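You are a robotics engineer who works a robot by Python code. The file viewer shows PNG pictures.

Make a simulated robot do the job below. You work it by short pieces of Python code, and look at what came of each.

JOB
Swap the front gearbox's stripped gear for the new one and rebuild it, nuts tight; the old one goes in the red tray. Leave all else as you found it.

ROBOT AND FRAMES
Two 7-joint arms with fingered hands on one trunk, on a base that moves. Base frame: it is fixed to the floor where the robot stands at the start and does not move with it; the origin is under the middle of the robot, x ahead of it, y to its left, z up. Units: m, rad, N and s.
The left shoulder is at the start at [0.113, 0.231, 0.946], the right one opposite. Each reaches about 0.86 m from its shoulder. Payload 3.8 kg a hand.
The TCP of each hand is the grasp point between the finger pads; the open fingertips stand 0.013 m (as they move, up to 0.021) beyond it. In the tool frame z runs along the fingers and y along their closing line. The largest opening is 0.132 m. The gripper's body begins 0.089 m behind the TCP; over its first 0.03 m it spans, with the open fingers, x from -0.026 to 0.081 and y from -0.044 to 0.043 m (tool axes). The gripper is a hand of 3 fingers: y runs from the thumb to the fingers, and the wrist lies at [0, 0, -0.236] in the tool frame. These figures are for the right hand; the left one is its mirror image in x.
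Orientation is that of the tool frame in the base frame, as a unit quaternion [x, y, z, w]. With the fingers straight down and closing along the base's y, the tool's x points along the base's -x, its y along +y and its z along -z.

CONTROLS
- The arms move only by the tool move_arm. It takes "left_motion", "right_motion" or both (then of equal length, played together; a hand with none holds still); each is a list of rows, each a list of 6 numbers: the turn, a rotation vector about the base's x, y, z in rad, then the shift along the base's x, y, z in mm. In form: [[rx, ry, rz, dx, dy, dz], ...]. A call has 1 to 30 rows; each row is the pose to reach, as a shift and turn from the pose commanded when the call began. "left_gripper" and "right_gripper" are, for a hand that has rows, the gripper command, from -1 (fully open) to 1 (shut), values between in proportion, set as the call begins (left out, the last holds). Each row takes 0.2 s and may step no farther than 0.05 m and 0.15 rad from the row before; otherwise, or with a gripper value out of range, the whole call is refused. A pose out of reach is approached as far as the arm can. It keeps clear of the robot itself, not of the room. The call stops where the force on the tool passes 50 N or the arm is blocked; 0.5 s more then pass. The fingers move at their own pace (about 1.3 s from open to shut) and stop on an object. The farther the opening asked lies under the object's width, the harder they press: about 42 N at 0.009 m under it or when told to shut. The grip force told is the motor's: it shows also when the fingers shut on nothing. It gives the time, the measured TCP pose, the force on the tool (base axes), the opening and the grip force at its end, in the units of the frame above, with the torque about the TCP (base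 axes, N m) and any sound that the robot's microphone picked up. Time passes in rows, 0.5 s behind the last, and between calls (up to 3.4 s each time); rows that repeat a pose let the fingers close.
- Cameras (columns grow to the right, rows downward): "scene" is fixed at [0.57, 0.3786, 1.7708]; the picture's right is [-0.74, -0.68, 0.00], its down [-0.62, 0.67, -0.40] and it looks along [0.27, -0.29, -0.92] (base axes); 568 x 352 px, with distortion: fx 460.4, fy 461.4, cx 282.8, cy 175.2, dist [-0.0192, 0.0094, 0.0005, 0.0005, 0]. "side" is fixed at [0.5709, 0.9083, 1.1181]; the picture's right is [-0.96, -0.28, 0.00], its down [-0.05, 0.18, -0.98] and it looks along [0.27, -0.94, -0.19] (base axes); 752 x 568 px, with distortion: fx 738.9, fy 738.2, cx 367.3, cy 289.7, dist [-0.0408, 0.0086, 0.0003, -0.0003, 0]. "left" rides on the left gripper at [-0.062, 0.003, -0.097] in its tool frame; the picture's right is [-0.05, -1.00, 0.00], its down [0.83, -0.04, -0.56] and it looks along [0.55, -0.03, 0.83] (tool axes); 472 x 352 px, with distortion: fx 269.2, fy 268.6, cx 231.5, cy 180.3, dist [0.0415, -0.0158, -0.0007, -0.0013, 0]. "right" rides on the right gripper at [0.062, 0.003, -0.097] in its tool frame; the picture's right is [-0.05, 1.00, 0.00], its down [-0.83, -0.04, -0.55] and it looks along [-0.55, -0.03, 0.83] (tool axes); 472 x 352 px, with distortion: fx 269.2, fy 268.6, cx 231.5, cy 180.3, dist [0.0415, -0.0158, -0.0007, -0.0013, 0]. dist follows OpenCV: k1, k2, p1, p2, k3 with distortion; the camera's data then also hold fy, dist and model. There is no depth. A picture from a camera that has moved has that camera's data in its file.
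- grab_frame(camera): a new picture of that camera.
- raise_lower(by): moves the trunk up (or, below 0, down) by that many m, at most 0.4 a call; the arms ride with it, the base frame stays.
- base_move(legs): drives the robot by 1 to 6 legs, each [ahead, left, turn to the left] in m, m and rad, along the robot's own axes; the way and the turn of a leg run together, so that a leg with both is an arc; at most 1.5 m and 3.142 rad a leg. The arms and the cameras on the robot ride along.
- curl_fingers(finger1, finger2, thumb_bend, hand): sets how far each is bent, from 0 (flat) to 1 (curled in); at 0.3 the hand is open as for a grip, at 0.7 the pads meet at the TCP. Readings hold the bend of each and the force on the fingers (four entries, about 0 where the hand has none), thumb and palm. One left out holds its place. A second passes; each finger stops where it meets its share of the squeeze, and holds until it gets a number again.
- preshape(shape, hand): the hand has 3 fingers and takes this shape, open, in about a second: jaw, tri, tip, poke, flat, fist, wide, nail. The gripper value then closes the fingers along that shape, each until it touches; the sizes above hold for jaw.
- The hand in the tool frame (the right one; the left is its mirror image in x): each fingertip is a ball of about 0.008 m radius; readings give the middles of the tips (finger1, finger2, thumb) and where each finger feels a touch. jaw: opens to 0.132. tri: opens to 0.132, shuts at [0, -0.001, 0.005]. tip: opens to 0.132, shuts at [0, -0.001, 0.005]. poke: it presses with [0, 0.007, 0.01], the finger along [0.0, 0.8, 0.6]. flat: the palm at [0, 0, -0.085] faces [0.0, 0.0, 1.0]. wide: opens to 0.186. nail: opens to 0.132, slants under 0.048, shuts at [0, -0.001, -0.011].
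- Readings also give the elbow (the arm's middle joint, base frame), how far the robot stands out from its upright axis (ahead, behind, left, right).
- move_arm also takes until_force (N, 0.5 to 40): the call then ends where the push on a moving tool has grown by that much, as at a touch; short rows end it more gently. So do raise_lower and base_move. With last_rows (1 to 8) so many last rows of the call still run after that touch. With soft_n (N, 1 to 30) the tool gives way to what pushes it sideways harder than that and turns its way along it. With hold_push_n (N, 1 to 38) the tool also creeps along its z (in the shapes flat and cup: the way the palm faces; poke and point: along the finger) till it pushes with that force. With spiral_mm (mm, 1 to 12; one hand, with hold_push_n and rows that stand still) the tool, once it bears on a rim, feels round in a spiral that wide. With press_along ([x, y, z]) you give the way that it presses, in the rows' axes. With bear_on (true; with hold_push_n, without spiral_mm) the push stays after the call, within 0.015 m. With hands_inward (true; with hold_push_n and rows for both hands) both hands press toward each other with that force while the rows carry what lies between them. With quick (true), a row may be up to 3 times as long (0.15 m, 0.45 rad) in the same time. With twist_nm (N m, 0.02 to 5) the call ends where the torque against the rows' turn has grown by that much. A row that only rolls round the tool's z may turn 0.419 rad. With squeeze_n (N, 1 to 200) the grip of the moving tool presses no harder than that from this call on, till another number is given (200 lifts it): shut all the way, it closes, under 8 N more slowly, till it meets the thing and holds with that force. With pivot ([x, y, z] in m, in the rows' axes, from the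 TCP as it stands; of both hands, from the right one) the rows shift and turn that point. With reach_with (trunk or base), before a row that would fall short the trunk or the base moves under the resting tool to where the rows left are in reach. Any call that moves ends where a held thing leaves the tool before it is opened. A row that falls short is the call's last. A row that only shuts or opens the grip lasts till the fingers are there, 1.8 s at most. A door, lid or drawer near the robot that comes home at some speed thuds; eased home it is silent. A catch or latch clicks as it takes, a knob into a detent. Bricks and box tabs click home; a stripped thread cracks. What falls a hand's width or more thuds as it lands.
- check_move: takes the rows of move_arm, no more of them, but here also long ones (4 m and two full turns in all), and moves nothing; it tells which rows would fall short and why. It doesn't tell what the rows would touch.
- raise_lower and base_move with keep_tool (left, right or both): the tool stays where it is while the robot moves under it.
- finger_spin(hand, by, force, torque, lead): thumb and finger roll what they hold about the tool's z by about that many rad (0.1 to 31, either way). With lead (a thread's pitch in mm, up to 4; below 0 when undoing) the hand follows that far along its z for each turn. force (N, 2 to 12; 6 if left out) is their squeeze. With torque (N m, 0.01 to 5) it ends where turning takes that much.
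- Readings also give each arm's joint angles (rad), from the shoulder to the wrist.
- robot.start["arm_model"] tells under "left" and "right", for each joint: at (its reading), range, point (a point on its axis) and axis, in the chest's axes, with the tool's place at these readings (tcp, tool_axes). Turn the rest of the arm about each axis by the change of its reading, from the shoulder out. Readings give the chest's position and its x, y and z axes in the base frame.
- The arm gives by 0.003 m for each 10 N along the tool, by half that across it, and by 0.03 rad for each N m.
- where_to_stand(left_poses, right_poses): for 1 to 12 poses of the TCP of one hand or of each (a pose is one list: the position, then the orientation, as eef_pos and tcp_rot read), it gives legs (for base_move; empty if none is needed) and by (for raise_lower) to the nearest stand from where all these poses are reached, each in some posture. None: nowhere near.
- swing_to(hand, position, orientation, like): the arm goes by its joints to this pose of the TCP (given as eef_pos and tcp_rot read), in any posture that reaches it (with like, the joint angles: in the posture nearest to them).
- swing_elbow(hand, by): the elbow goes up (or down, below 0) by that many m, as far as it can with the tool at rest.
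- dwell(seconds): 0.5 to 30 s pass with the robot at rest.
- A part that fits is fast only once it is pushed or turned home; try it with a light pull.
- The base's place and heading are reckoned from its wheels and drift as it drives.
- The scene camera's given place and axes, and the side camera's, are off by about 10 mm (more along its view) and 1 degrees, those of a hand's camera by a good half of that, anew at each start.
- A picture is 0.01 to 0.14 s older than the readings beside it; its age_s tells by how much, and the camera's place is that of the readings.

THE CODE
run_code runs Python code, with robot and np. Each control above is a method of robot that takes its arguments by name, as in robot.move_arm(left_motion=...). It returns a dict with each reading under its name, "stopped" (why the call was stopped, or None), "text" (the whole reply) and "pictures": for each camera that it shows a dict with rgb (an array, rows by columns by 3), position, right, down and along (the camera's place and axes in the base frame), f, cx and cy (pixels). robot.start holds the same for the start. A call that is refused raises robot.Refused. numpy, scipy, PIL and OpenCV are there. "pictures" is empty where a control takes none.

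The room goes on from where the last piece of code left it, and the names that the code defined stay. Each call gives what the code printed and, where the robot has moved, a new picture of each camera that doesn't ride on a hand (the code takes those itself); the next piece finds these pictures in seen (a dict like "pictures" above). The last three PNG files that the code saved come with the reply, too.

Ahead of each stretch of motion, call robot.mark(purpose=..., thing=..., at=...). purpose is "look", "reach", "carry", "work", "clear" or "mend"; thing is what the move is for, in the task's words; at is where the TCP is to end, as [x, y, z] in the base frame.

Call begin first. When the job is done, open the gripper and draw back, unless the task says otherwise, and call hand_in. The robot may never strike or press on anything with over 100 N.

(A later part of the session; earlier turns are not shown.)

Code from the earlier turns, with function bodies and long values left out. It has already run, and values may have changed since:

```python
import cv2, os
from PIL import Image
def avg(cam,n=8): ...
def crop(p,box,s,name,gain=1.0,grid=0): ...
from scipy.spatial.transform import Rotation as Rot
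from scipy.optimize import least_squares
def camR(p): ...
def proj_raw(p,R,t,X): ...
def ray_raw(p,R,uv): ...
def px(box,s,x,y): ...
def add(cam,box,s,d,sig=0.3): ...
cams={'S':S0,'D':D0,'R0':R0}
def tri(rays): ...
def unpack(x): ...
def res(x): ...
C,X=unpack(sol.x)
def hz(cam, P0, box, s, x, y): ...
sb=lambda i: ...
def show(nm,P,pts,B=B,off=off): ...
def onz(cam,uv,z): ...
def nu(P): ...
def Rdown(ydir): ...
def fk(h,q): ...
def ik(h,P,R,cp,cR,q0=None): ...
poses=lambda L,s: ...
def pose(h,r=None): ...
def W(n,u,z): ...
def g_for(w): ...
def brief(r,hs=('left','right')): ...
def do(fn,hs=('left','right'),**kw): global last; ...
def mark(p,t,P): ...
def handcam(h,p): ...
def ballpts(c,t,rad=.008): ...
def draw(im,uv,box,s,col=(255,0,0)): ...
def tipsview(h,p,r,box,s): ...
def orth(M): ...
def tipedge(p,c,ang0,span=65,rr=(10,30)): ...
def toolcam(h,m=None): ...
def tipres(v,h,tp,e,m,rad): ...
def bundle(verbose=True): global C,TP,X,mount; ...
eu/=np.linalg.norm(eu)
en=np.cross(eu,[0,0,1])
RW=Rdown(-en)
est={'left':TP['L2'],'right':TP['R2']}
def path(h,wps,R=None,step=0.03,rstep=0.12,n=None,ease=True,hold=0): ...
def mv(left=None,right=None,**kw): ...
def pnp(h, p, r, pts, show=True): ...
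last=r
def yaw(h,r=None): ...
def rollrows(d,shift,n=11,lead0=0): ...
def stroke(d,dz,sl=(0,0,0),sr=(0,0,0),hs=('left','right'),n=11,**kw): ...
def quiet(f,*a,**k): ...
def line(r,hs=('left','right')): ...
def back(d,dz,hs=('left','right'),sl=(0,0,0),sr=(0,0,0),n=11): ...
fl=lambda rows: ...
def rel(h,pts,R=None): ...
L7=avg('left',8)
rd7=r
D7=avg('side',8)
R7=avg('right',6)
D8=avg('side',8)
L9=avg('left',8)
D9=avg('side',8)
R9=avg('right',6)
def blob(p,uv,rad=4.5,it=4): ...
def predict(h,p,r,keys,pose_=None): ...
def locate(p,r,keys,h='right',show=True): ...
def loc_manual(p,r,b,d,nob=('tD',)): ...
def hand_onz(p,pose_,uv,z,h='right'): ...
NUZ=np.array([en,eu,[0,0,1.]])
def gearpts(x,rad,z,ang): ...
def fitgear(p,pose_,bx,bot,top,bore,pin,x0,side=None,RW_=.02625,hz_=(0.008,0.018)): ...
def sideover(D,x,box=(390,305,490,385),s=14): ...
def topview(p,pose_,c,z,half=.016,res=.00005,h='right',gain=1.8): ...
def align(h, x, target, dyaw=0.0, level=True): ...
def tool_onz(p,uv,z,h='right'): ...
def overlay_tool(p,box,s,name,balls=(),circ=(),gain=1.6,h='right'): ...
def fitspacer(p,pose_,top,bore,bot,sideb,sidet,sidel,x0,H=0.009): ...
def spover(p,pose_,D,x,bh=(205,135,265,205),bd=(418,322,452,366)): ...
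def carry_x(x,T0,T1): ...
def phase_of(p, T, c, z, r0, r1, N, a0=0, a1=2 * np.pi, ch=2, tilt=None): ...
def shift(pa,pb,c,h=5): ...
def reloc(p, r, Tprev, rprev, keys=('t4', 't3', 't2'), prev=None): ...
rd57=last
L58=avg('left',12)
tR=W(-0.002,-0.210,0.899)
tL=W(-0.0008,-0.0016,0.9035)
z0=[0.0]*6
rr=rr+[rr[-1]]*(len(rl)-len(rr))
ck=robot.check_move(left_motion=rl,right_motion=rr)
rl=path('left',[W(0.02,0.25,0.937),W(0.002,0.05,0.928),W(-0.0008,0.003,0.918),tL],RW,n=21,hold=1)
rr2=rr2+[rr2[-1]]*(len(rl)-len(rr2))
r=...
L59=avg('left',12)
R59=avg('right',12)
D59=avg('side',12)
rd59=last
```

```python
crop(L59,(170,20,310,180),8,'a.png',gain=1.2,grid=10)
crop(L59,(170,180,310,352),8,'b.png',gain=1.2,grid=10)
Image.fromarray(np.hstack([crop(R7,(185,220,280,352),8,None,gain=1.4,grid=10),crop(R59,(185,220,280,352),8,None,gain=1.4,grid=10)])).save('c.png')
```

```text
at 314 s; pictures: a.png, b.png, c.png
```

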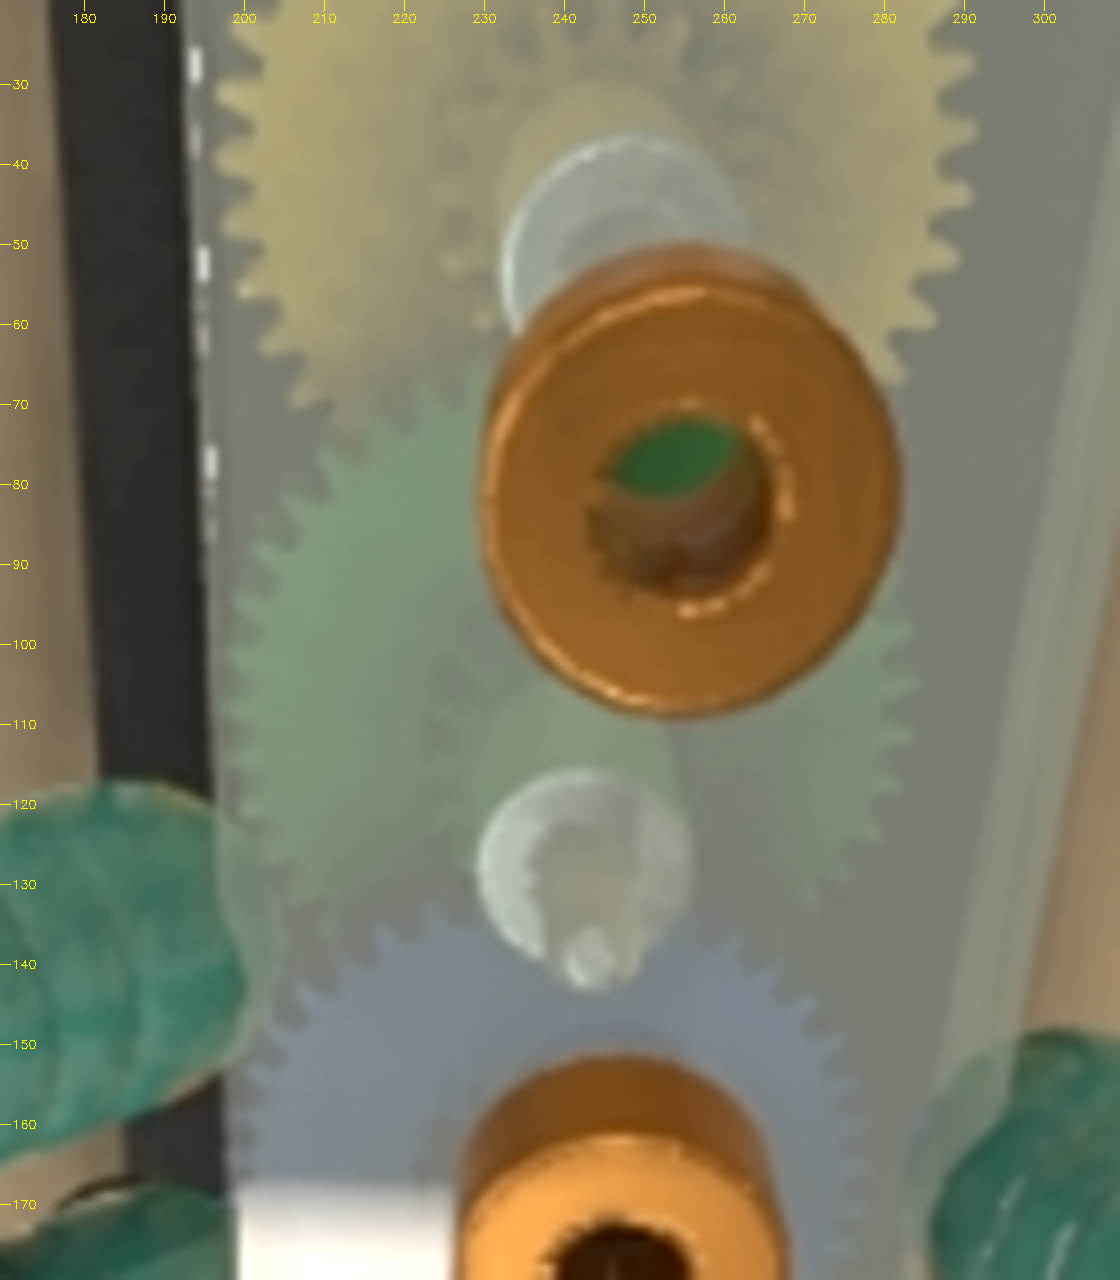

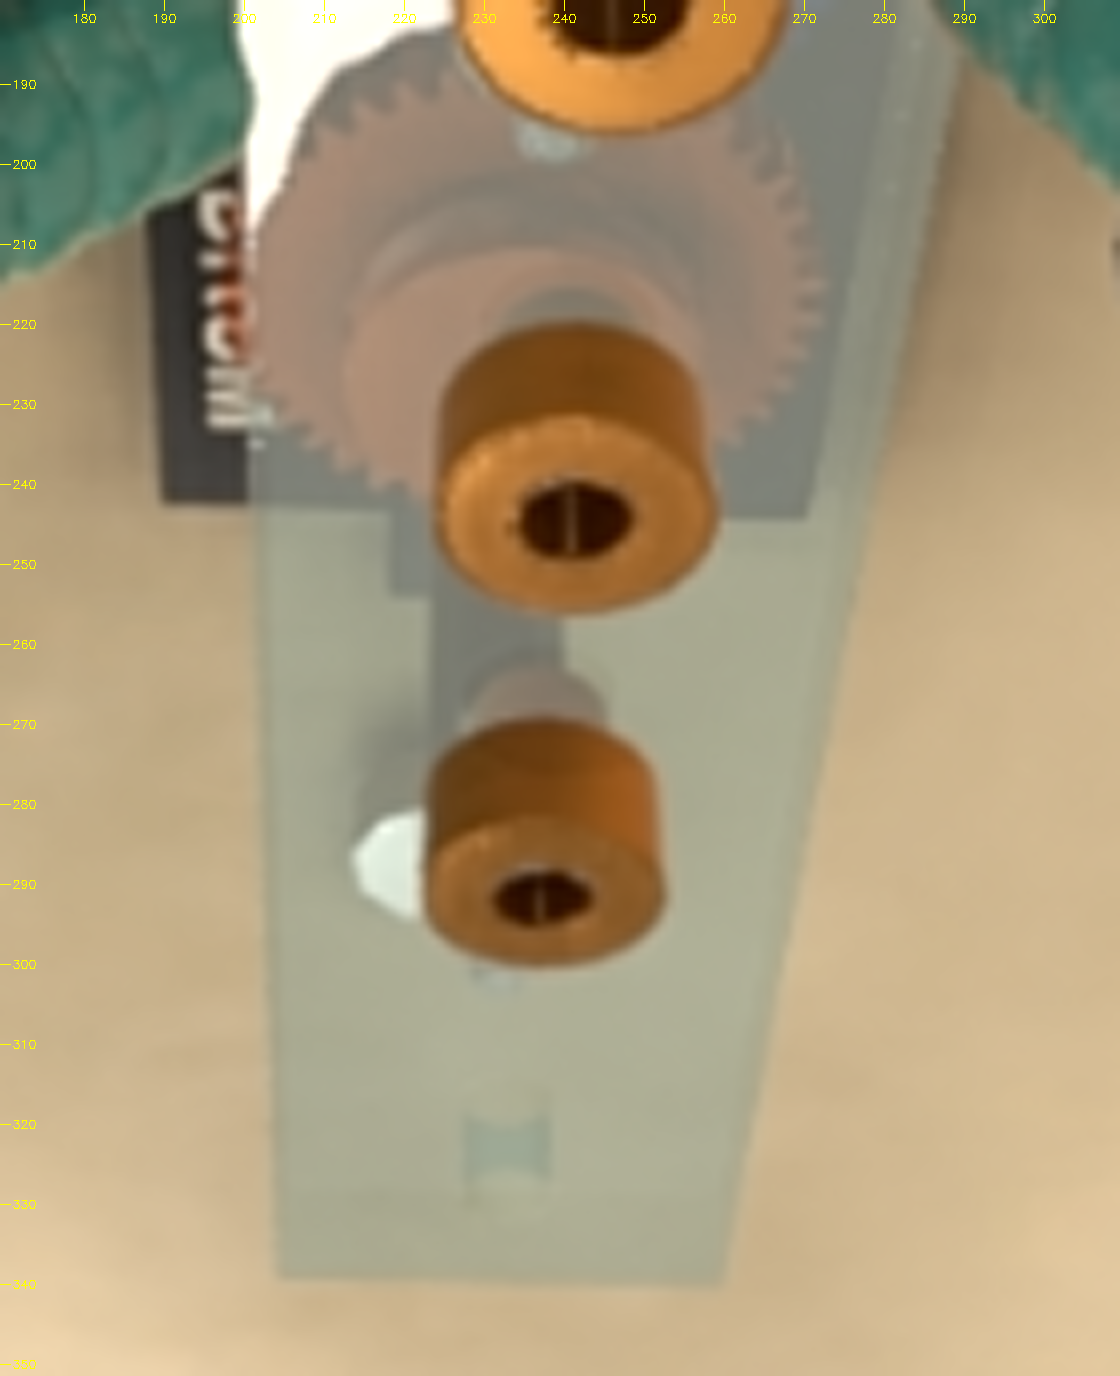

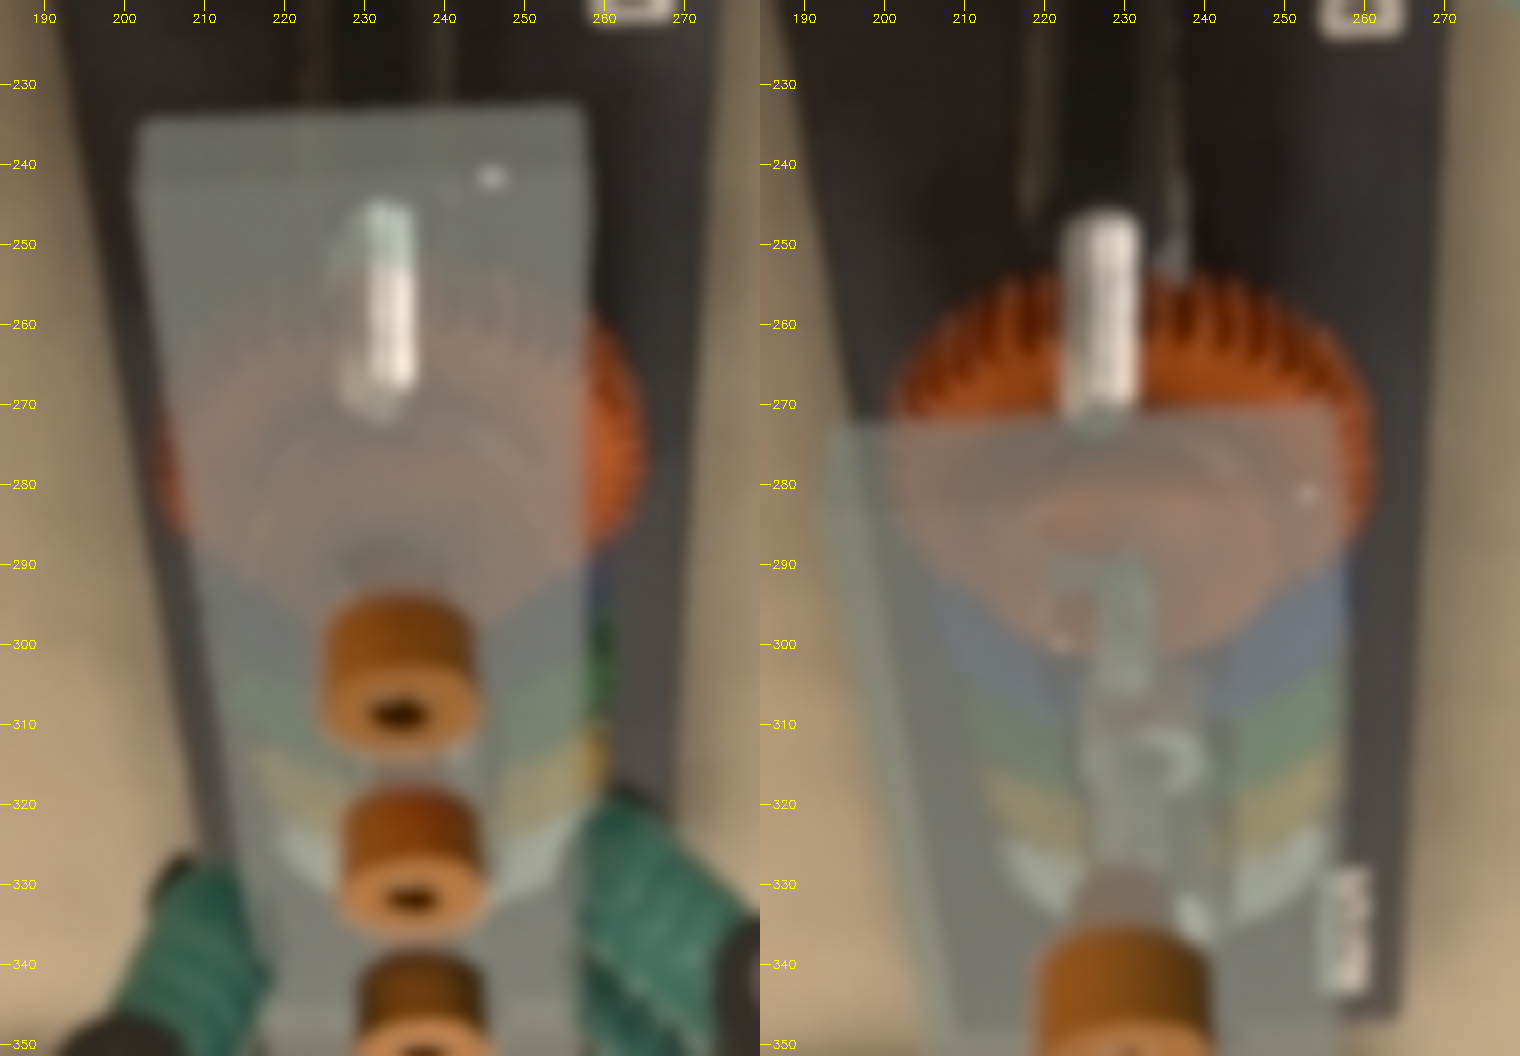

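```python
def track(pa,pb,ca,gb,h=(7,5),H=6,feat=None,up=8):
    feat=feat or (lambda z:z.mean(2))
    ca=np.array(ca,float); c=np.round(ca).astype(int); cg=np.round(gb).astype(int)
    A=feat(pa['f32'][c[1]-h[1]:c[1]+h[1]+1,c[0]-h[0]:c[0]+h[0]+1]).astype(np.float32)
    B=feat(pb['f32'][cg[1]-h[1]-H:cg[1]+h[1]+H+1,cg[0]-h[0]-H:cg[0]+h[0]+H+1]).astype(np.float32)
    A=cv2.resize(A,None,fx=up,fy=up,interpolation=cv2.INTER_CUBIC); B=cv2.resize(B,None,fx=up,fy=up,interpolation=cv2.INTER_CUBIC)
    m=cv2.matchTemplate(B,A,cv2.TM_CCOEFF_NORMED); j=np.array(np.unravel_index(m.argmax(),m.shape))[::-1]/up
    return ca-c+cg-H+j, m.max()
brown=lambda z:(z[...,0]-z[...,1])/(z.sum(-1)+20)
def sidebush(D,dz,keys=('b1','b2','b3'),dnu=(0,0)):
    o={}
    for k in keys:
        Q=X[k]-[0,0,.0035]; a=proj_raw(cams['D'],*C['D'],Q[None])[0]; g=proj_raw(cams['D'],*C['D'],(Q+[0,0,dz]+en*dnu[0]+eu*dnu[1])[None])[0]
        q,s=track(D7,D,a,g,h=(9,7),H=4,feat=brown); o[k]=(Q,q); print(k,np.round(q-g,2),round(s,2),end='; ')
    print(); return o
sb=sidebush(D59,0.0295)
_=sidebush(D9,0.025); _=sidebush(D8,0.015)
# left camera: bush tops in the seated picture
g7={'b2':(254.6,80.5),'b3':(245.3,178.3),'b4':(239.9,244),'b5':(235.8,291.6)}
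for k,v in g7.items():
    hh={'b2':29,'b3':23,'b4':19,'b5':16}[k]
    print(k,track(L59,L7,{'b2':(255.6,82.4),'b3':(246.8,179.2),'b4':(241.5,244.5),'b5':(237.4,291.8)}[k],v,h=(hh,hh),H=4,feat=brown))
crop(L7,(170,180,310,352),8,'b.png',gain=1.2,grid=10)
crop(L7,(170,20,310,180),8,'a.png',gain=1.2,grid=10)
```

```text
b1 [ 0.72 -0.04] 0.99; b2 [ 0.62 -0.11] 0.99; b3 [ 0.54 -0.14] 0.99; 
b1 [-0.7   0.12] 0.99; b2 [-0.66  0.67] 0.99; b3 [-0.6   0.89] 0.99; 
b1 [ 0.73 -1.41] 0.98; b2 [ 0.68 -0.83] 0.99; b3 [ 0.64 -0.22] 0.99; 
b2 (array([254.225,  81.65 ]), np.float32(0.9292489))
b3 (array([245.3  , 179.075]), np.float32(0.90539545))
b4 (array([239.875, 244.375]), np.float32(0.97509986))
b5 (array([235.275, 291.8  ]), np.float32(0.9757995))
at 314 s; pictures: b.png, a.png
```

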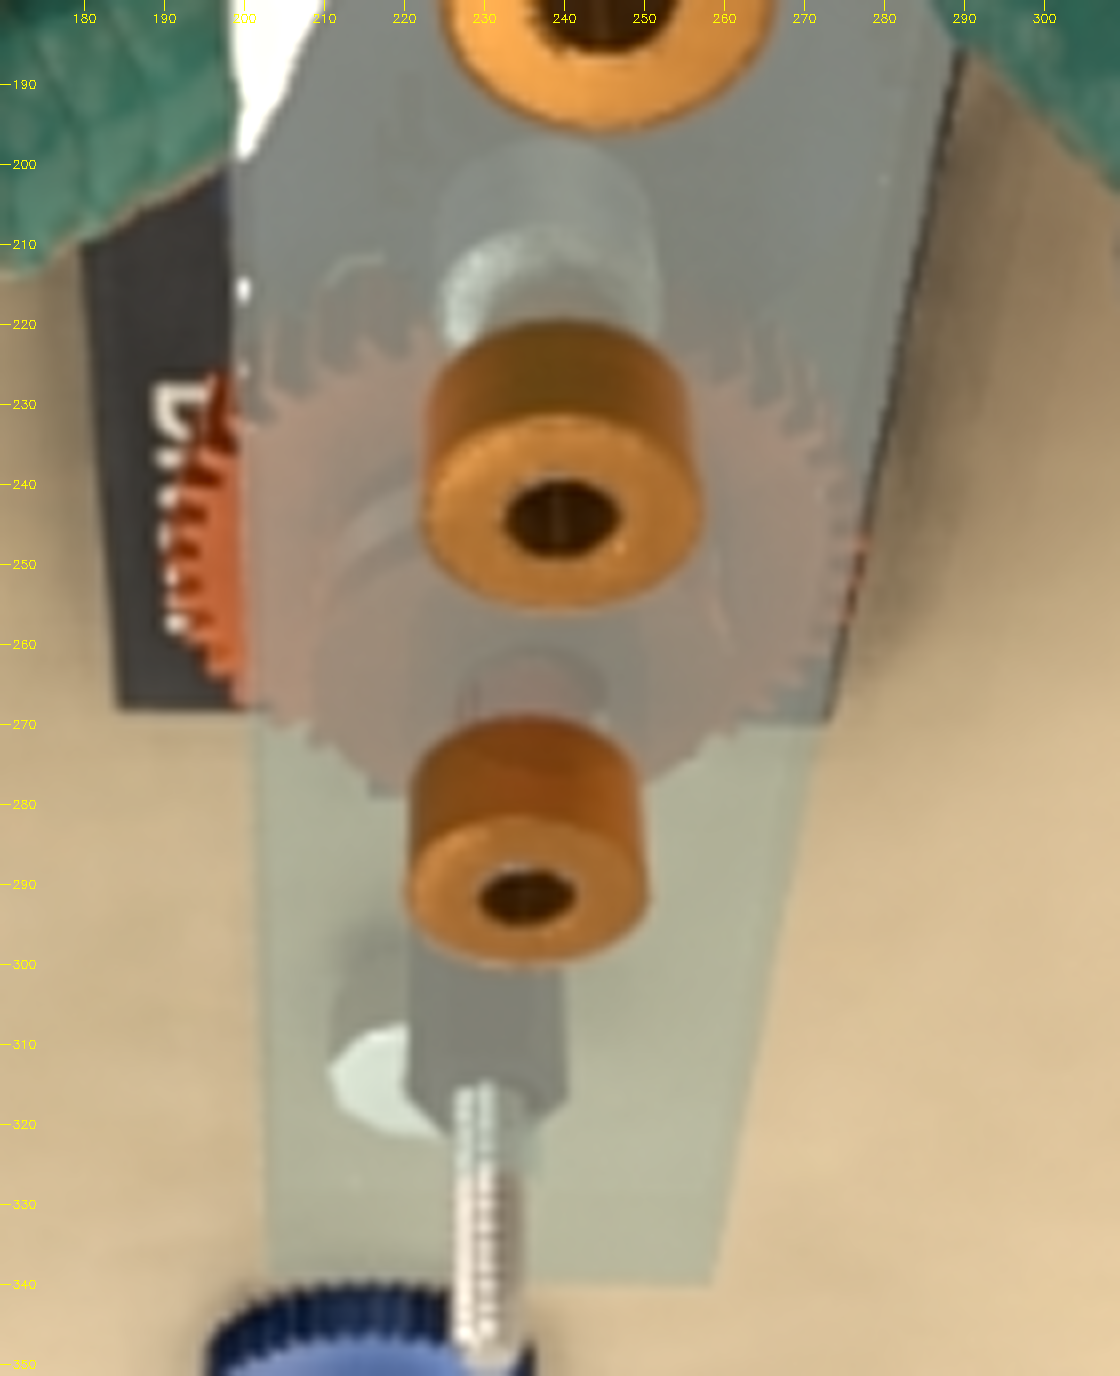

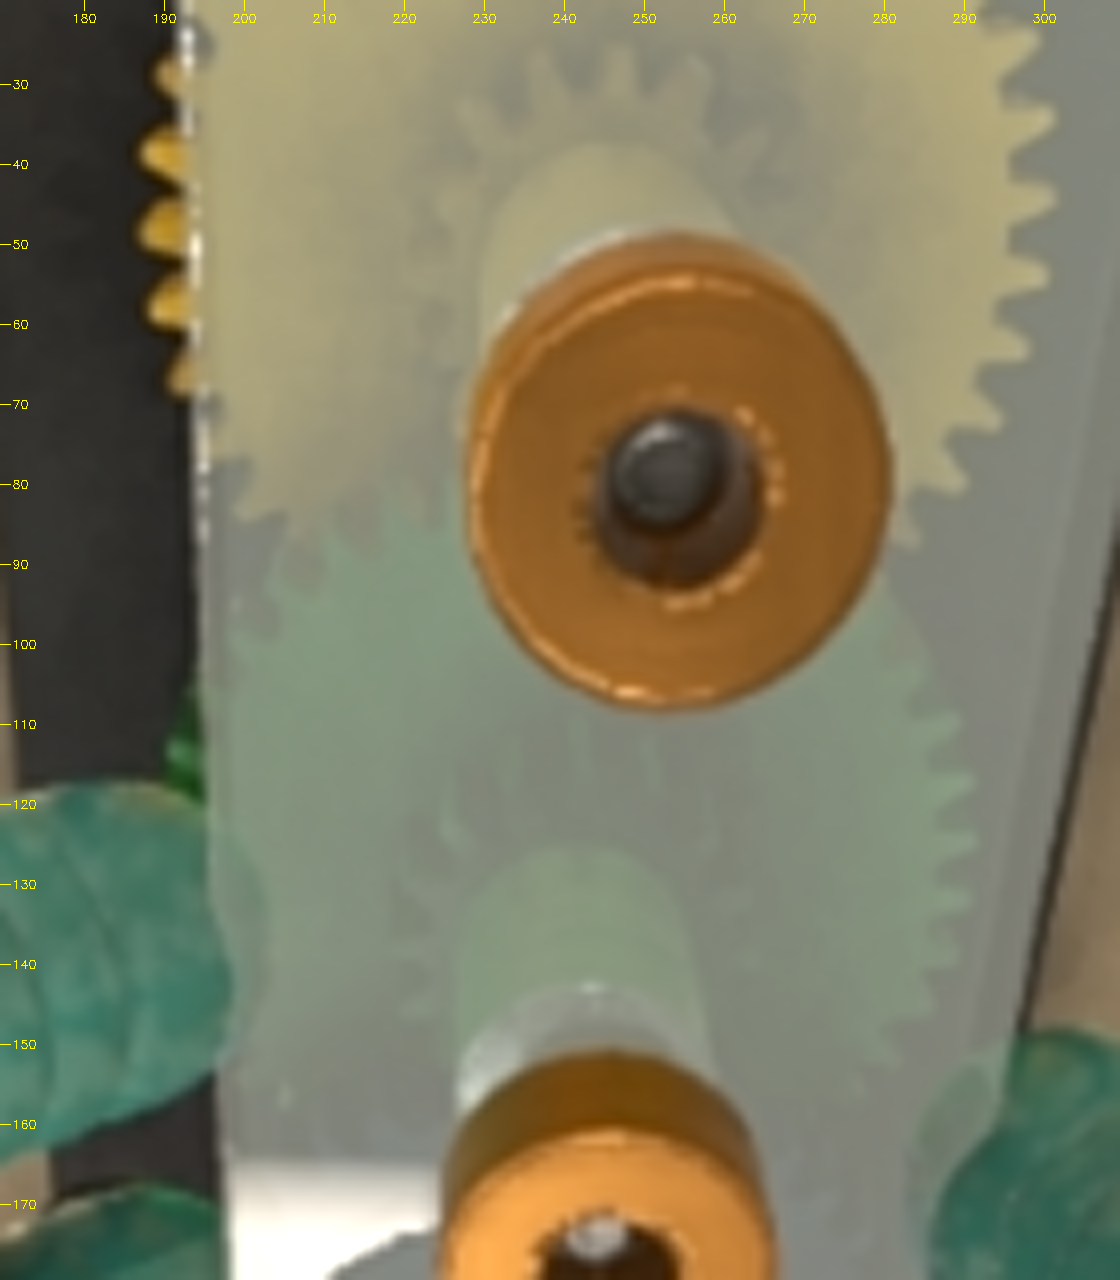

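```python
cBD=W(0.0389,-0.1447,0.8096)
b7={'b2':(254.2,81.65),'b3':(245.3,179.1),'b4':(239.9,244.4),'b5':(235.3,291.8)}
TL7=pnp('left',L7,rd7,[(X[k],v) for k,v in b7.items()]+[(X['cFD'],(184.0,268.2)),(cBD,(273.3,269.8)),(X['t2'],(252.3,79.2)),(X['tD'],(230.4,349.3))])
# refine the base corners and plate corners through that view
cF=hand_onz(L7,TL7,(184.0,268.2),.8096,'left'); cB=hand_onz(L7,TL7,(273.3,269.8),.8096,'left'); print(nu(cF),nu(cB))
pc1=hand_onz(L7,TL7,(203.0,339.3),.873,'left'); pc2=hand_onz(L7,TL7,(258.3,340.2),.873,'left'); print(nu(pc1),nu(pc2))
w59=[(X['t3'],(243.2,139.3)),(X['t4'],(238.3,196.8)),(cF,(189.6,242.2)),(cB,(270.2,244.2)),(X['tD'],(231.3,301.2)),(W(0,0,.864),(242.6,127.7)),(W(0,.035,.864),(248,52))]
TL59=pnp('left',L59,rd59,w59)
def platefit(L,TL,bpx,sb,x0,extra=(),R_=None,TR=None,rpx=()):
    Rc,tc=toolcam('left'); P,R=TL; c0=W(0,0,.873)
    def mvp(x,Q): return c0+NUZ.T@x[:3]+(np.atleast_2d(Q)-c0)@Rot.from_rotvec(NUZ.T@x[3:6]).as_matrix().T
    Q=np.array([X[k] for k in bpx]+[q for q,_ in extra]); uv=np.array(list(bpx.values())+[v for _,v in extra])
    Qs=np.array([q for q,_ in sb.values()]); us=np.array([v for _,v in sb.values()])
    def f(x):
        r=[(proj_raw(L,R@Rc,P+R@tc,mvp(x,Q))-uv).ravel()/.3,(proj_raw(cams['D'],*C['D'],mvp(x,Qs))-us).ravel()/.15,x[3:]/[.02,.006,.02]]
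        if len(rpx):
            Rr,tr=toolcam('right'); r.append((proj_raw(R_,TR[1]@Rr,TR[0]+TR[1]@tr,mvp(x,np.array([q for q,_ in rpx])))-np.array([v for _,v in rpx])).ravel()/.4)
        return np.concatenate(r)
    s=least_squares(f,np.r_[x0,0,0,0],x_scale=.001); sd=np.sqrt(np.diag(np.linalg.inv(s.jac.T@s.jac)))
    print('plate shift mm',(s.x[:3]*1000).round(2),'rot',s.x[3:].round(4),'cost',round(s.cost,1),len(s.fun),'sd',(sd*1000).round(2))
    for k,q in (('hole M',W(0,.122,.865)),('bush1',W(0,.07,.865)),('bush5',W(0,-.07,.865)),('hole D',W(0,-.122,.865))): print('  ',k,(NUZ@(mvp(s.x,q)[0]-q)*1000).round(2))
    return s.x
b59={'b2':(255.6,82.4),'b3':(246.8,179.2),'b4':(241.5,244.5),'b5':(237.4,291.8)}
xp=platefit(L59,TL59,b59,sb,(0,0,.0295),extra=[(pc1,(204.2,339.2)),(pc2,(260,340.4))])
# right camera
TR7=pnp('right',R7,rd7,[(X['sD'],px((100,0),2.5,325,411)),(X['tD'],(231.6,269.5)),(X['b5'],(234.6,308.8)),(X['b4'],(236.2,331.8)),(cB,px((100,0),2.5,214,452)),(cF,px((100,0),2.5,441,445))])
ws={}
for k,Q,hh in (('sD',X['sD'],9),('cB',cB,6),('nut',X['nutDp'],20),('post',W(0,-.122,.868),5)):
    Rc,tc=toolcam('right'); a=proj_raw(R7,TR7[1]@Rc,TR7[0]+TR7[1]@tc,Q[None])[0]
    q,s_=track(R9,R59,a,a+[-4,1],h=(hh,hh),H=4); ws[k]=(Q,q); print(k,a.round(1),q.round(1),s_)
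TR59=pnp('right',R59,rd59,list(ws.values()))
e1=hand_onz(R7,TR7,(202,234.3),.865); e2=hand_onz(R7,TR7,(257.3,232.3),.865); print(nu(e1),nu(e2))
xp=platefit(L59,TL59,b59,sb,(0,0,.0295),extra=[(pc1,(204.2,339.2)),(pc2,(260,340.4))],R_=R59,TR=TR59,rpx=[(e1,(192.8,272.7)),(e2,(256,269.8))])
```

```text
left pnp [ 0.     -0.0016  0.8734] [ 0.003  -0.0021 -0.0016] res px [-0.4  0.2 -0.   0.1 -0.6 -0.  -0.2 -0.   0.8 -0.  -0.9  0.   0.7 -0.4  0.4  0.1]
[-0.0398 -0.1447  0.8096] [ 0.0397 -0.1446  0.8096]
[-0.0179 -0.1358  0.873 ] [ 0.0193 -0.1363  0.873 ]
left pnp [-0.0007 -0.0021  0.9035] [ 0.0027  0.003  -0.0006] res px [ 0.2 -0.6  0.5  0.1 -0.2 -0.3 -0.1 -0.2  0.2  0.7 -0.3 -0.3 -0.3  0.6]
plate shift mm [-0.01 -0.89 29.62] rot [-0.0035  0.0023  0.0044] cost 7.2 21 sd [0.06 0.08 0.09 0.89 4.46 0.85]
   hole M [-0.57 -0.92 29.19]
   bush1 [-0.34 -0.92 29.37]
   bush5 [ 0.28 -0.91 29.87]
   hole D [ 0.5  -0.91 30.05]
right pnp [-0.0014 -0.2107  0.9001] [ 0.0048 -0.0003  0.0014] res px [ 0.2  0.4 -0.   0.7  0.1 -0.6  0.  -0.4 -1.1  0.3  0.9 -0.5]
sD [229.9 164.5] [225.5 165.8] 0.99729335
cB [184.2 180.8] [180.2 182.1] 0.98324704
nut [230.5 106. ] [225.8 107.2] 0.99429435
post [231.6 250.1] [227.  252.1] 0.98259634
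right pnp [-0.0041 -0.2104  0.8991] [-0.0016  0.0053  0.0046] res px [ 0.2  0.1 -0.4  0.2  0.1 -0.1  0.1 -0.2]
[ 0.0202 -0.1359  0.865 ] [-0.0187 -0.136   0.865 ]
plate shift mm [-0.08 -0.78 29.71] rot [-0.0041  0.0045  0.0034] cost 19.8 25 sd [0.06 0.08 0.08 0.85 3.99 0.76]
   hole M [-0.52 -0.82 29.21]
   bush1 [-0.35 -0.82 29.43]
   bush5 [ 0.12 -0.82 30.  ]
   hole D [ 0.3  -0.81 30.21]
at 314 s; pictures: none, as the robot has not moved
```

```python
est['left']=TL59
dR=Rot.from_rotvec(NUZ.T@np.array([0.0038,-0.002,-0.004])).as_matrix()
tgt=TL59[0]+eu*0.00085+np.array([0,0,-0.0075])
mark('carry','top plate',tgt)
r=mv(left=path('left',[tgt],dR@TL59[1],n=3,hold=1))
def leftlook(Lprev,TLprev,rprev,wprev,dz):
    L=avg('left',12); D=avg('side',12); R_=avg('right',8); rd=last
    Rc,tc=toolcam('left'); P0,R0=TLprev; Pr0,Rr0=pose('left',rprev); Pr1,Rr1=pose('left',rd); P1=P0+Pr1-Pr0; R1=Rr1@Rr0.T@R0
    w=[]
    for Q,a,hh in wprev:
        g=proj_raw(L,R1@Rc,P1+R1@tc,Q[None])[0]; q,s_=track(Lprev,L,a,g,h=(hh,hh),H=4); print(np.round(q,1),round(s_,2),end='; ')
        if s_>0.9: w.append((Q,q,hh))
    print()
    TL=pnp('left',L,rd,[(Q,q) for Q,q,_ in w])
    bp={k:track(L59,L,v,v,h=(hh,hh),H=4,feat=brown)[0] for (k,v),hh in zip(b59.items(),(22,17,14,12))}
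    print({k:np.round(v-b59[k],2).tolist() for k,v in bp.items()})
    sb=sidebush(D,dz)
    x=platefit(L,TL,bp,sb,(0,0,dz))
    return L,D,R_,rd,TL,w,x
w0=[(cF,(189.6,242.2),5),(cB,(270.2,244.2),3),(X['t3'],(243.2,139.3),4),(W(0,0,.864),(242.6,127.7),13),(W(0,.035,.864),(248,52),0)][:4]
L60,D60,R60,rd60,TL60,w60,xp=leftlook(L59,TL59,rd59,w0,0.0222)
crop(L60,(170,20,310,352),4,'a.png',gain=1.2,grid=10)
crop(D60,(335,300,495,400),8,'b.png',gain=1.6)
crop(R60,(185,220,280,352),8,'c.png',gain=1.4,grid=10)
```

```text
t 315.0 stopped: None
  left nuz [-0.0012 -0.0007  0.8954] rot [ 0.004  0.002 -0.003] F [-0.7 -0.1 -1.3] M [-0.03  0.02  0.03] open 0.0324 grip 22.2 ff [9.2, 11.8, 0.1, 0.0, 21.4, 0.0] tips [[-0.012, 0.0236, 0.005], [0.0112, 0.0243, 0.0047], [-0.0002, -0.0253, 0.0034]]
  extra {'left_touch': [[-0.0124, 0.0193, 0.0048], [0.0108, 0.018, 0.0048], [-0.0002, -0.0186, 0.0033]], "left joints allow a turn about the tool's z of": [4.538, -1.92]}
  est left [-0.0007 -0.0013  0.896 ]
[189.4 248.3] 1.0; [271.7 250.2] 0.99; [244.8 146.9] 0.92; [244.  134.7] 0.95; 
left pnp [-0.0013 -0.0013  0.8965] [ 0.0038  0.0019 -0.0026] res px [-0.1 -0.   0.1 -0.   0.2  0.1 -0.2 -0.1]
{'b2': [0.0, 0.38], 'b3': [0.0, 0.0], 'b4': [0.0, 0.0], 'b5': [0.0, 0.0]}
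b1 [ 0.85 -0.59] 0.99; b2 [ 0.78 -0.71] 0.99; b3 [ 0.59 -0.67] 0.99; 
plate shift mm [-0.58  0.02 22.98] rot [0.0019 0.0016 0.0063] cost 4.4 17 sd [0.07 0.09 0.1  1.55 5.94 1.34]
   hole M [-1.36  0.04 23.21]
   bush1 [-1.03  0.04 23.11]
   bush5 [-0.16  0.04 22.84]
   hole D [ 0.17  0.04 22.74]
at 315 s; pictures: scene, side, a.png, b.png, c.png
```

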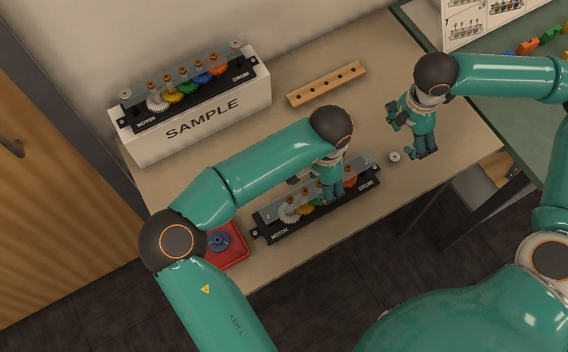

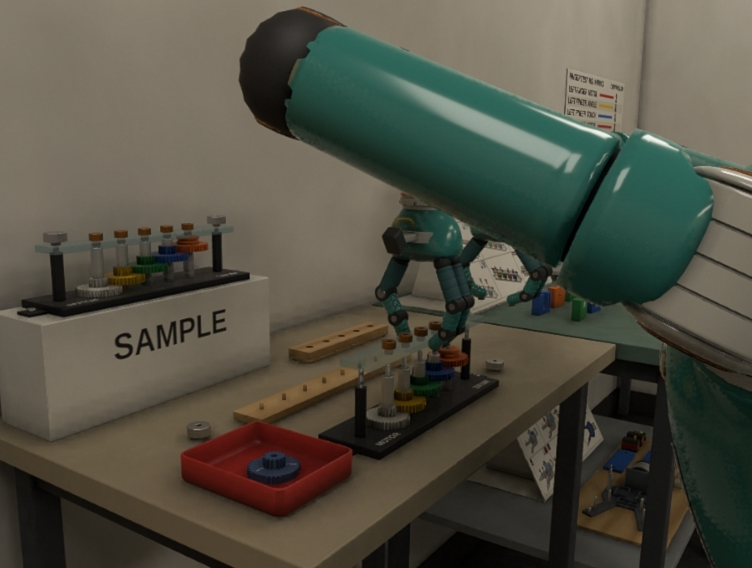

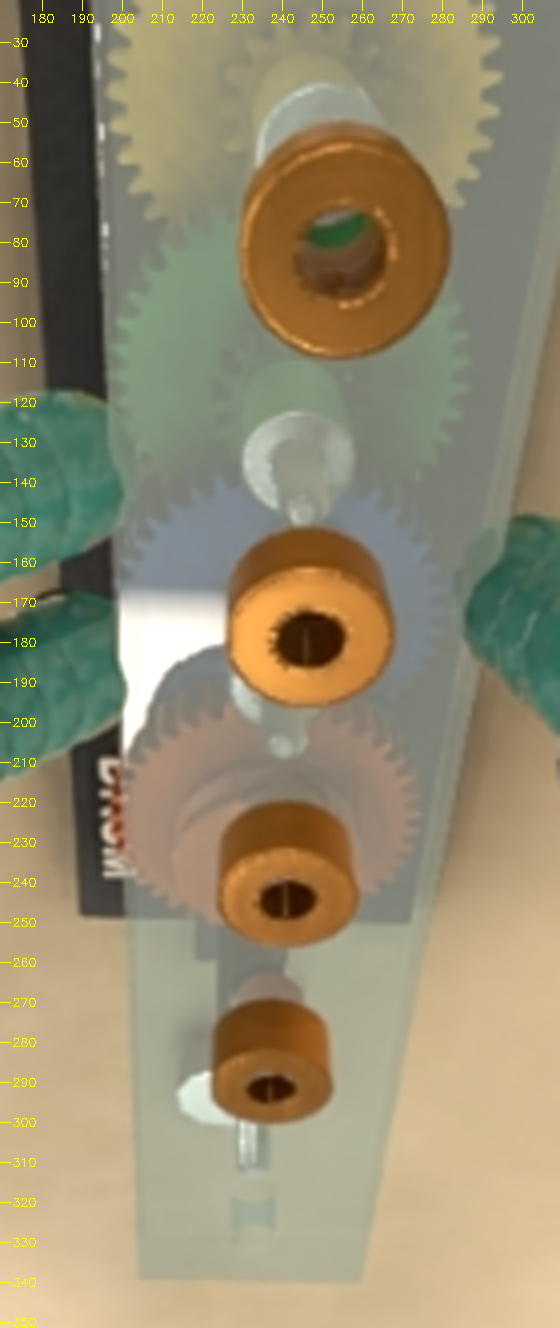

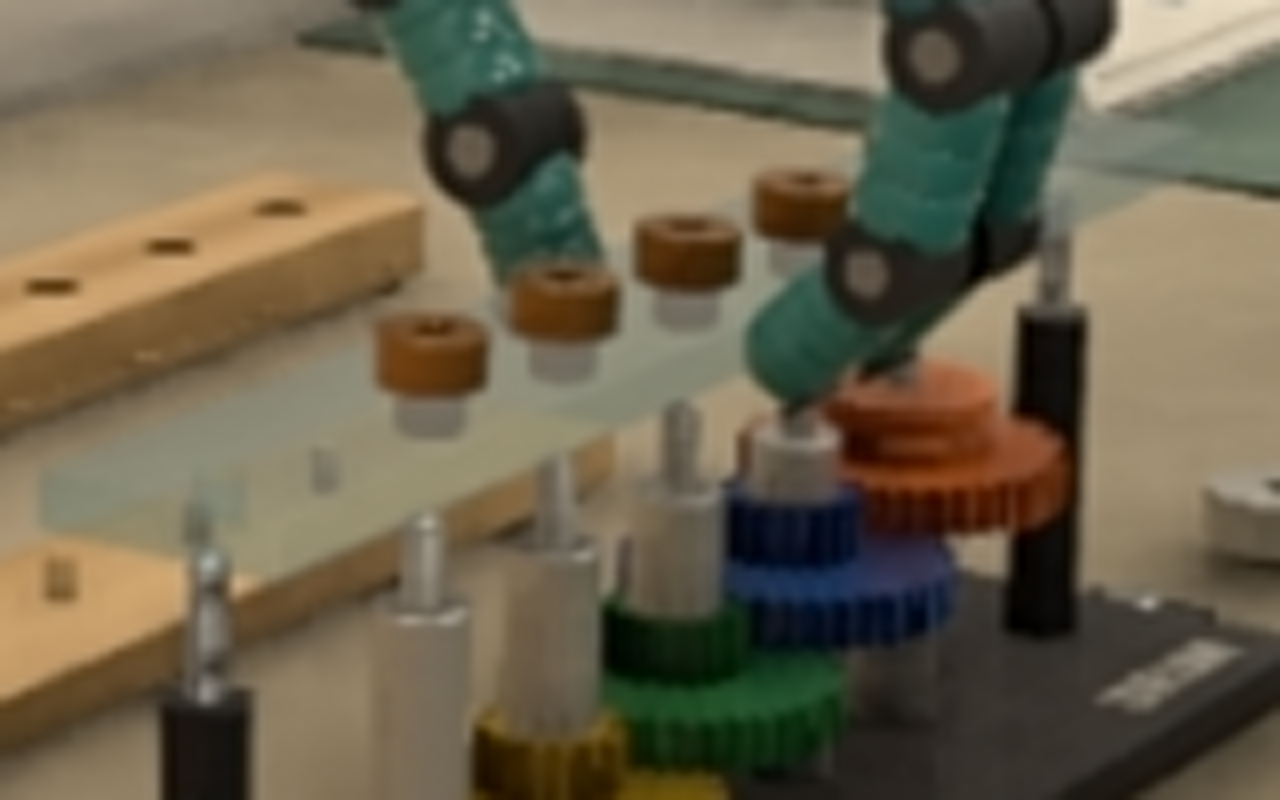

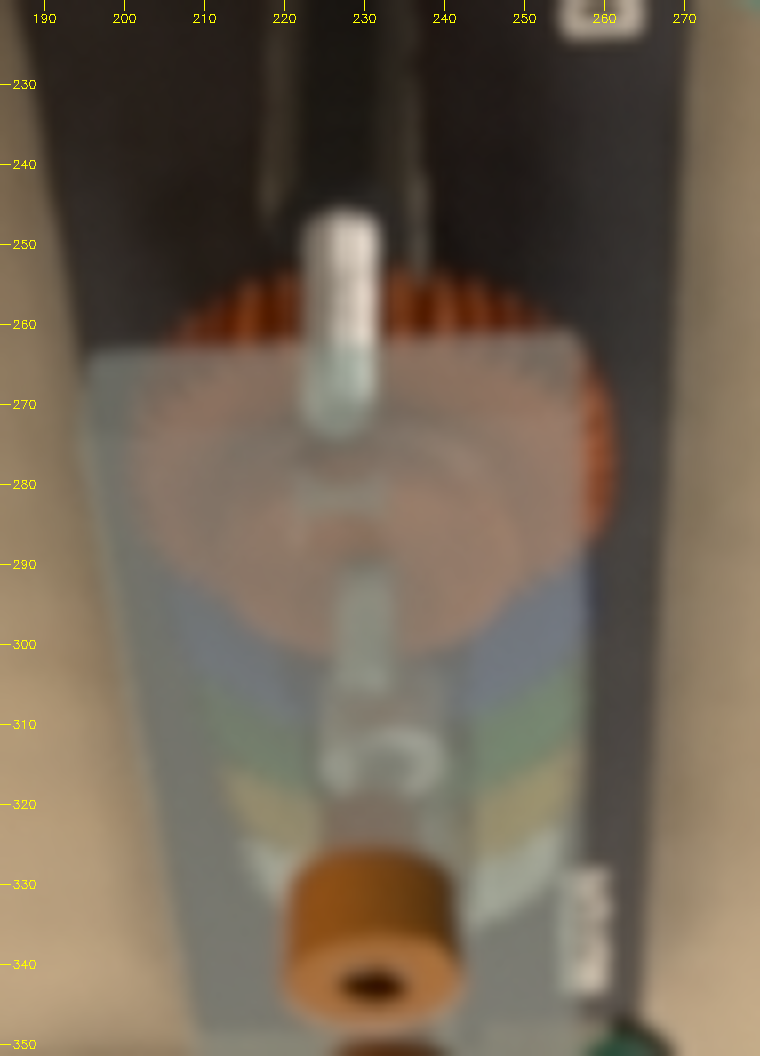

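```python
bp={k:np.array(v)+[0,0] for k,v in b59.items()}; sb60=sidebush(D60,0.023)
xp=platefit(L60,TL60,bp,sb60,(0,0,.023),extra=[(pc1,(204.2,339.2)),(pc2,(260,340.4))],R_=R60,TR=TR59,rpx=[(e1,(195.7,263.7)),(e2,(256.8,261.0)),(hand_onz(R7,TR7,(234.6,308.8),.8811),(231.2,342.8))])
print(np.round(Rot.from_matrix(pose('left',rd7)[1]@RW.T).as_rotvec()@NUZ.T,4),np.round(Rot.from_matrix(pose('left',rd60)[1]@RW.T).as_rotvec()@NUZ.T,4))
# direct look at the holes over the studs
Rc,tc=toolcam('left'); t=np.linspace(0,6.283,40)
bb=(212,290,256,340); a=crop(L60,bb,18,None,gain=1.0).astype(float); a=np.clip((a-a.mean())*4+128,0,255).astype(np.uint8)
for z in (.888,.896): draw(a,proj_raw(L60,TL60[1]@Rc,TL60[0]+TL60[1]@tc,gearpts([0,-.122,z,0,0],.0035,0,t)),bb,18,(255,0,255))
bd=(350,352,374,382); d=crop(D60,bd,30,None,gain=1.0).astype(float); d=np.clip((d-d.mean())*3+128,0,255).astype(np.uint8)
for z in (.888,.896): draw(d,proj_raw(cams['D'],*C['D'],gearpts([0,.122,z,0,0],.0035,0,t)),bd,30,(255,0,255))
Image.fromarray(np.hstack([a,d])).save('a.png')
```

```text
b1 [0.84 0.11] 0.99; b2 [ 0.76 -0.03] 0.99; b3 [ 0.57 -0.01] 0.99; 
plate shift mm [-0.72  0.16 23.09] rot [0.0004 0.0057 0.002 ] cost 22.0 27 sd [0.06 0.07 0.08 0.85 4.02 0.76]
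   hole M [-1.    0.16 23.14]
   bush1 [-0.9   0.16 23.11]
   bush5 [-0.63  0.16 23.06]
   hole D [-0.53  0.16 23.04]
[ 0.0032 -0.0023 -0.0003] [ 0.004   0.0021 -0.0031]
at 315 s; pictures: a.png
```

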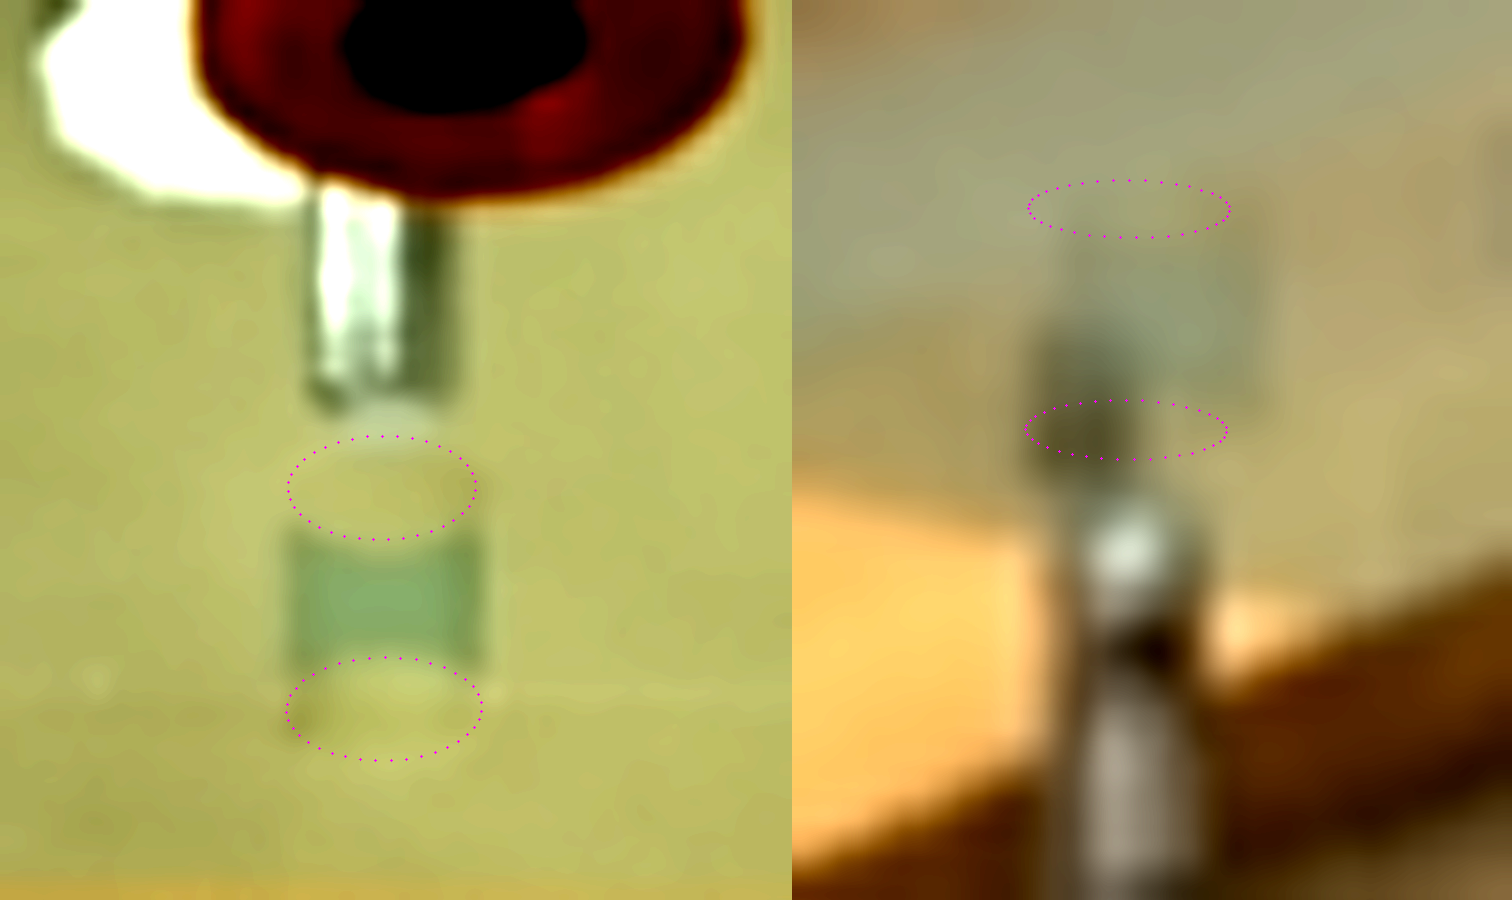

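```python
est['left']=TL60
dR=Rot.from_rotvec([0,0,-0.0048]).as_matrix()
tgt=TL60[0]+en*0.0007+np.array([0,0,-0.0018])
mark('carry','top plate',tgt)
r=mv(left=path('left',[tgt],dR@TL60[1],n=2,hold=1))
L61,D61,R61,rd61,TL61,w61,xp=leftlook(L60,TL60,rd60,w60,0.0212)
def holes(L,TL,D,zb,name='a.png'):
    Rc,tc=toolcam('left'); t=np.linspace(0,6.283,40)
    bb=(212,295,256,345); a=crop(L,bb,18,None,gain=1.0).astype(float); a=np.clip((a-a.mean())*3+128,0,255).astype(np.uint8)
    for z in (zb,zb+.008): draw(a,proj_raw(L,TL[1]@Rc,TL[0]+TL[1]@tc,gearpts([0,-.122,z,0,0],.0035,0,t)),bb,18,(255,0,255))
    bd=(350,354,374,384); d=crop(D,bd,30,None,gain=1.0).astype(float); d=np.clip((d-d.mean())*3+128,0,255).astype(np.uint8)
    for z in (zb,zb+.008): draw(d,proj_raw(cams['D'],*C['D'],gearpts([0,.122,z,0,0],.0035,0,t)),bd,30,(255,0,255))
    Image.fromarray(np.hstack([a,d])).save(name)
holes(L61,TL61,D61,.865+xp[2])
```

```text
t 315.9 stopped: None
  left nuz [0.0005 0.0005 0.8953] rot [ 0.004 -0.001 -0.01 ] F [ 0.  -0.7 -1.5] M [0.03 0.05 0.03] open 0.0324 grip 22.0 ff [9.2, 11.9, 0.0, 0.0, 21.3, 0.1] tips [[-0.012, 0.0236, 0.005], [0.0112, 0.0243, 0.0047], [-0.0002, -0.0253, 0.0034]]
  extra {'left_touch': [[-0.0124, 0.0189, 0.0048], [0.0113, 0.0176, 0.0051], [0.0, -0.02, 0.0039]], "left joints allow a turn about the tool's z of": [4.538, -1.92]}
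  est left [-0.0006 -0.0013  0.8947]
[189.7 249.7] 1.0; [272.3 251.1] 0.99; [242.6 148. ] 0.85; [242.5 136.7] 0.97; 
left pnp [-0.0007 -0.0006  0.8956] [ 0.0033 -0.0003 -0.011 ] res px [-0.1  0.1 -0.  -0.   0.   0. ]
{'b2': [0.0, 0.5], 'b3': [0.0, 0.0], 'b4': [0.0, 0.0], 'b5': [0.0, 0.0]}
b1 [-0.5  -0.22] 0.98; b2 [-0.2  -0.44] 0.99; b3 [-0.13 -0.37] 0.99; 
plate shift mm [ 0.    0.58 21.77] rot [-0.0024  0.0009 -0.0032] cost 2.9 17 sd [0.07 0.09 0.1  1.55 5.94 1.35]
   hole M [ 0.38  0.56 21.48]
   bush1 [ 0.22  0.56 21.6 ]
   bush5 [-0.22  0.56 21.93]
   hole D [-0.39  0.56 22.06]
at 316 s; pictures: scene, side, a.png
```

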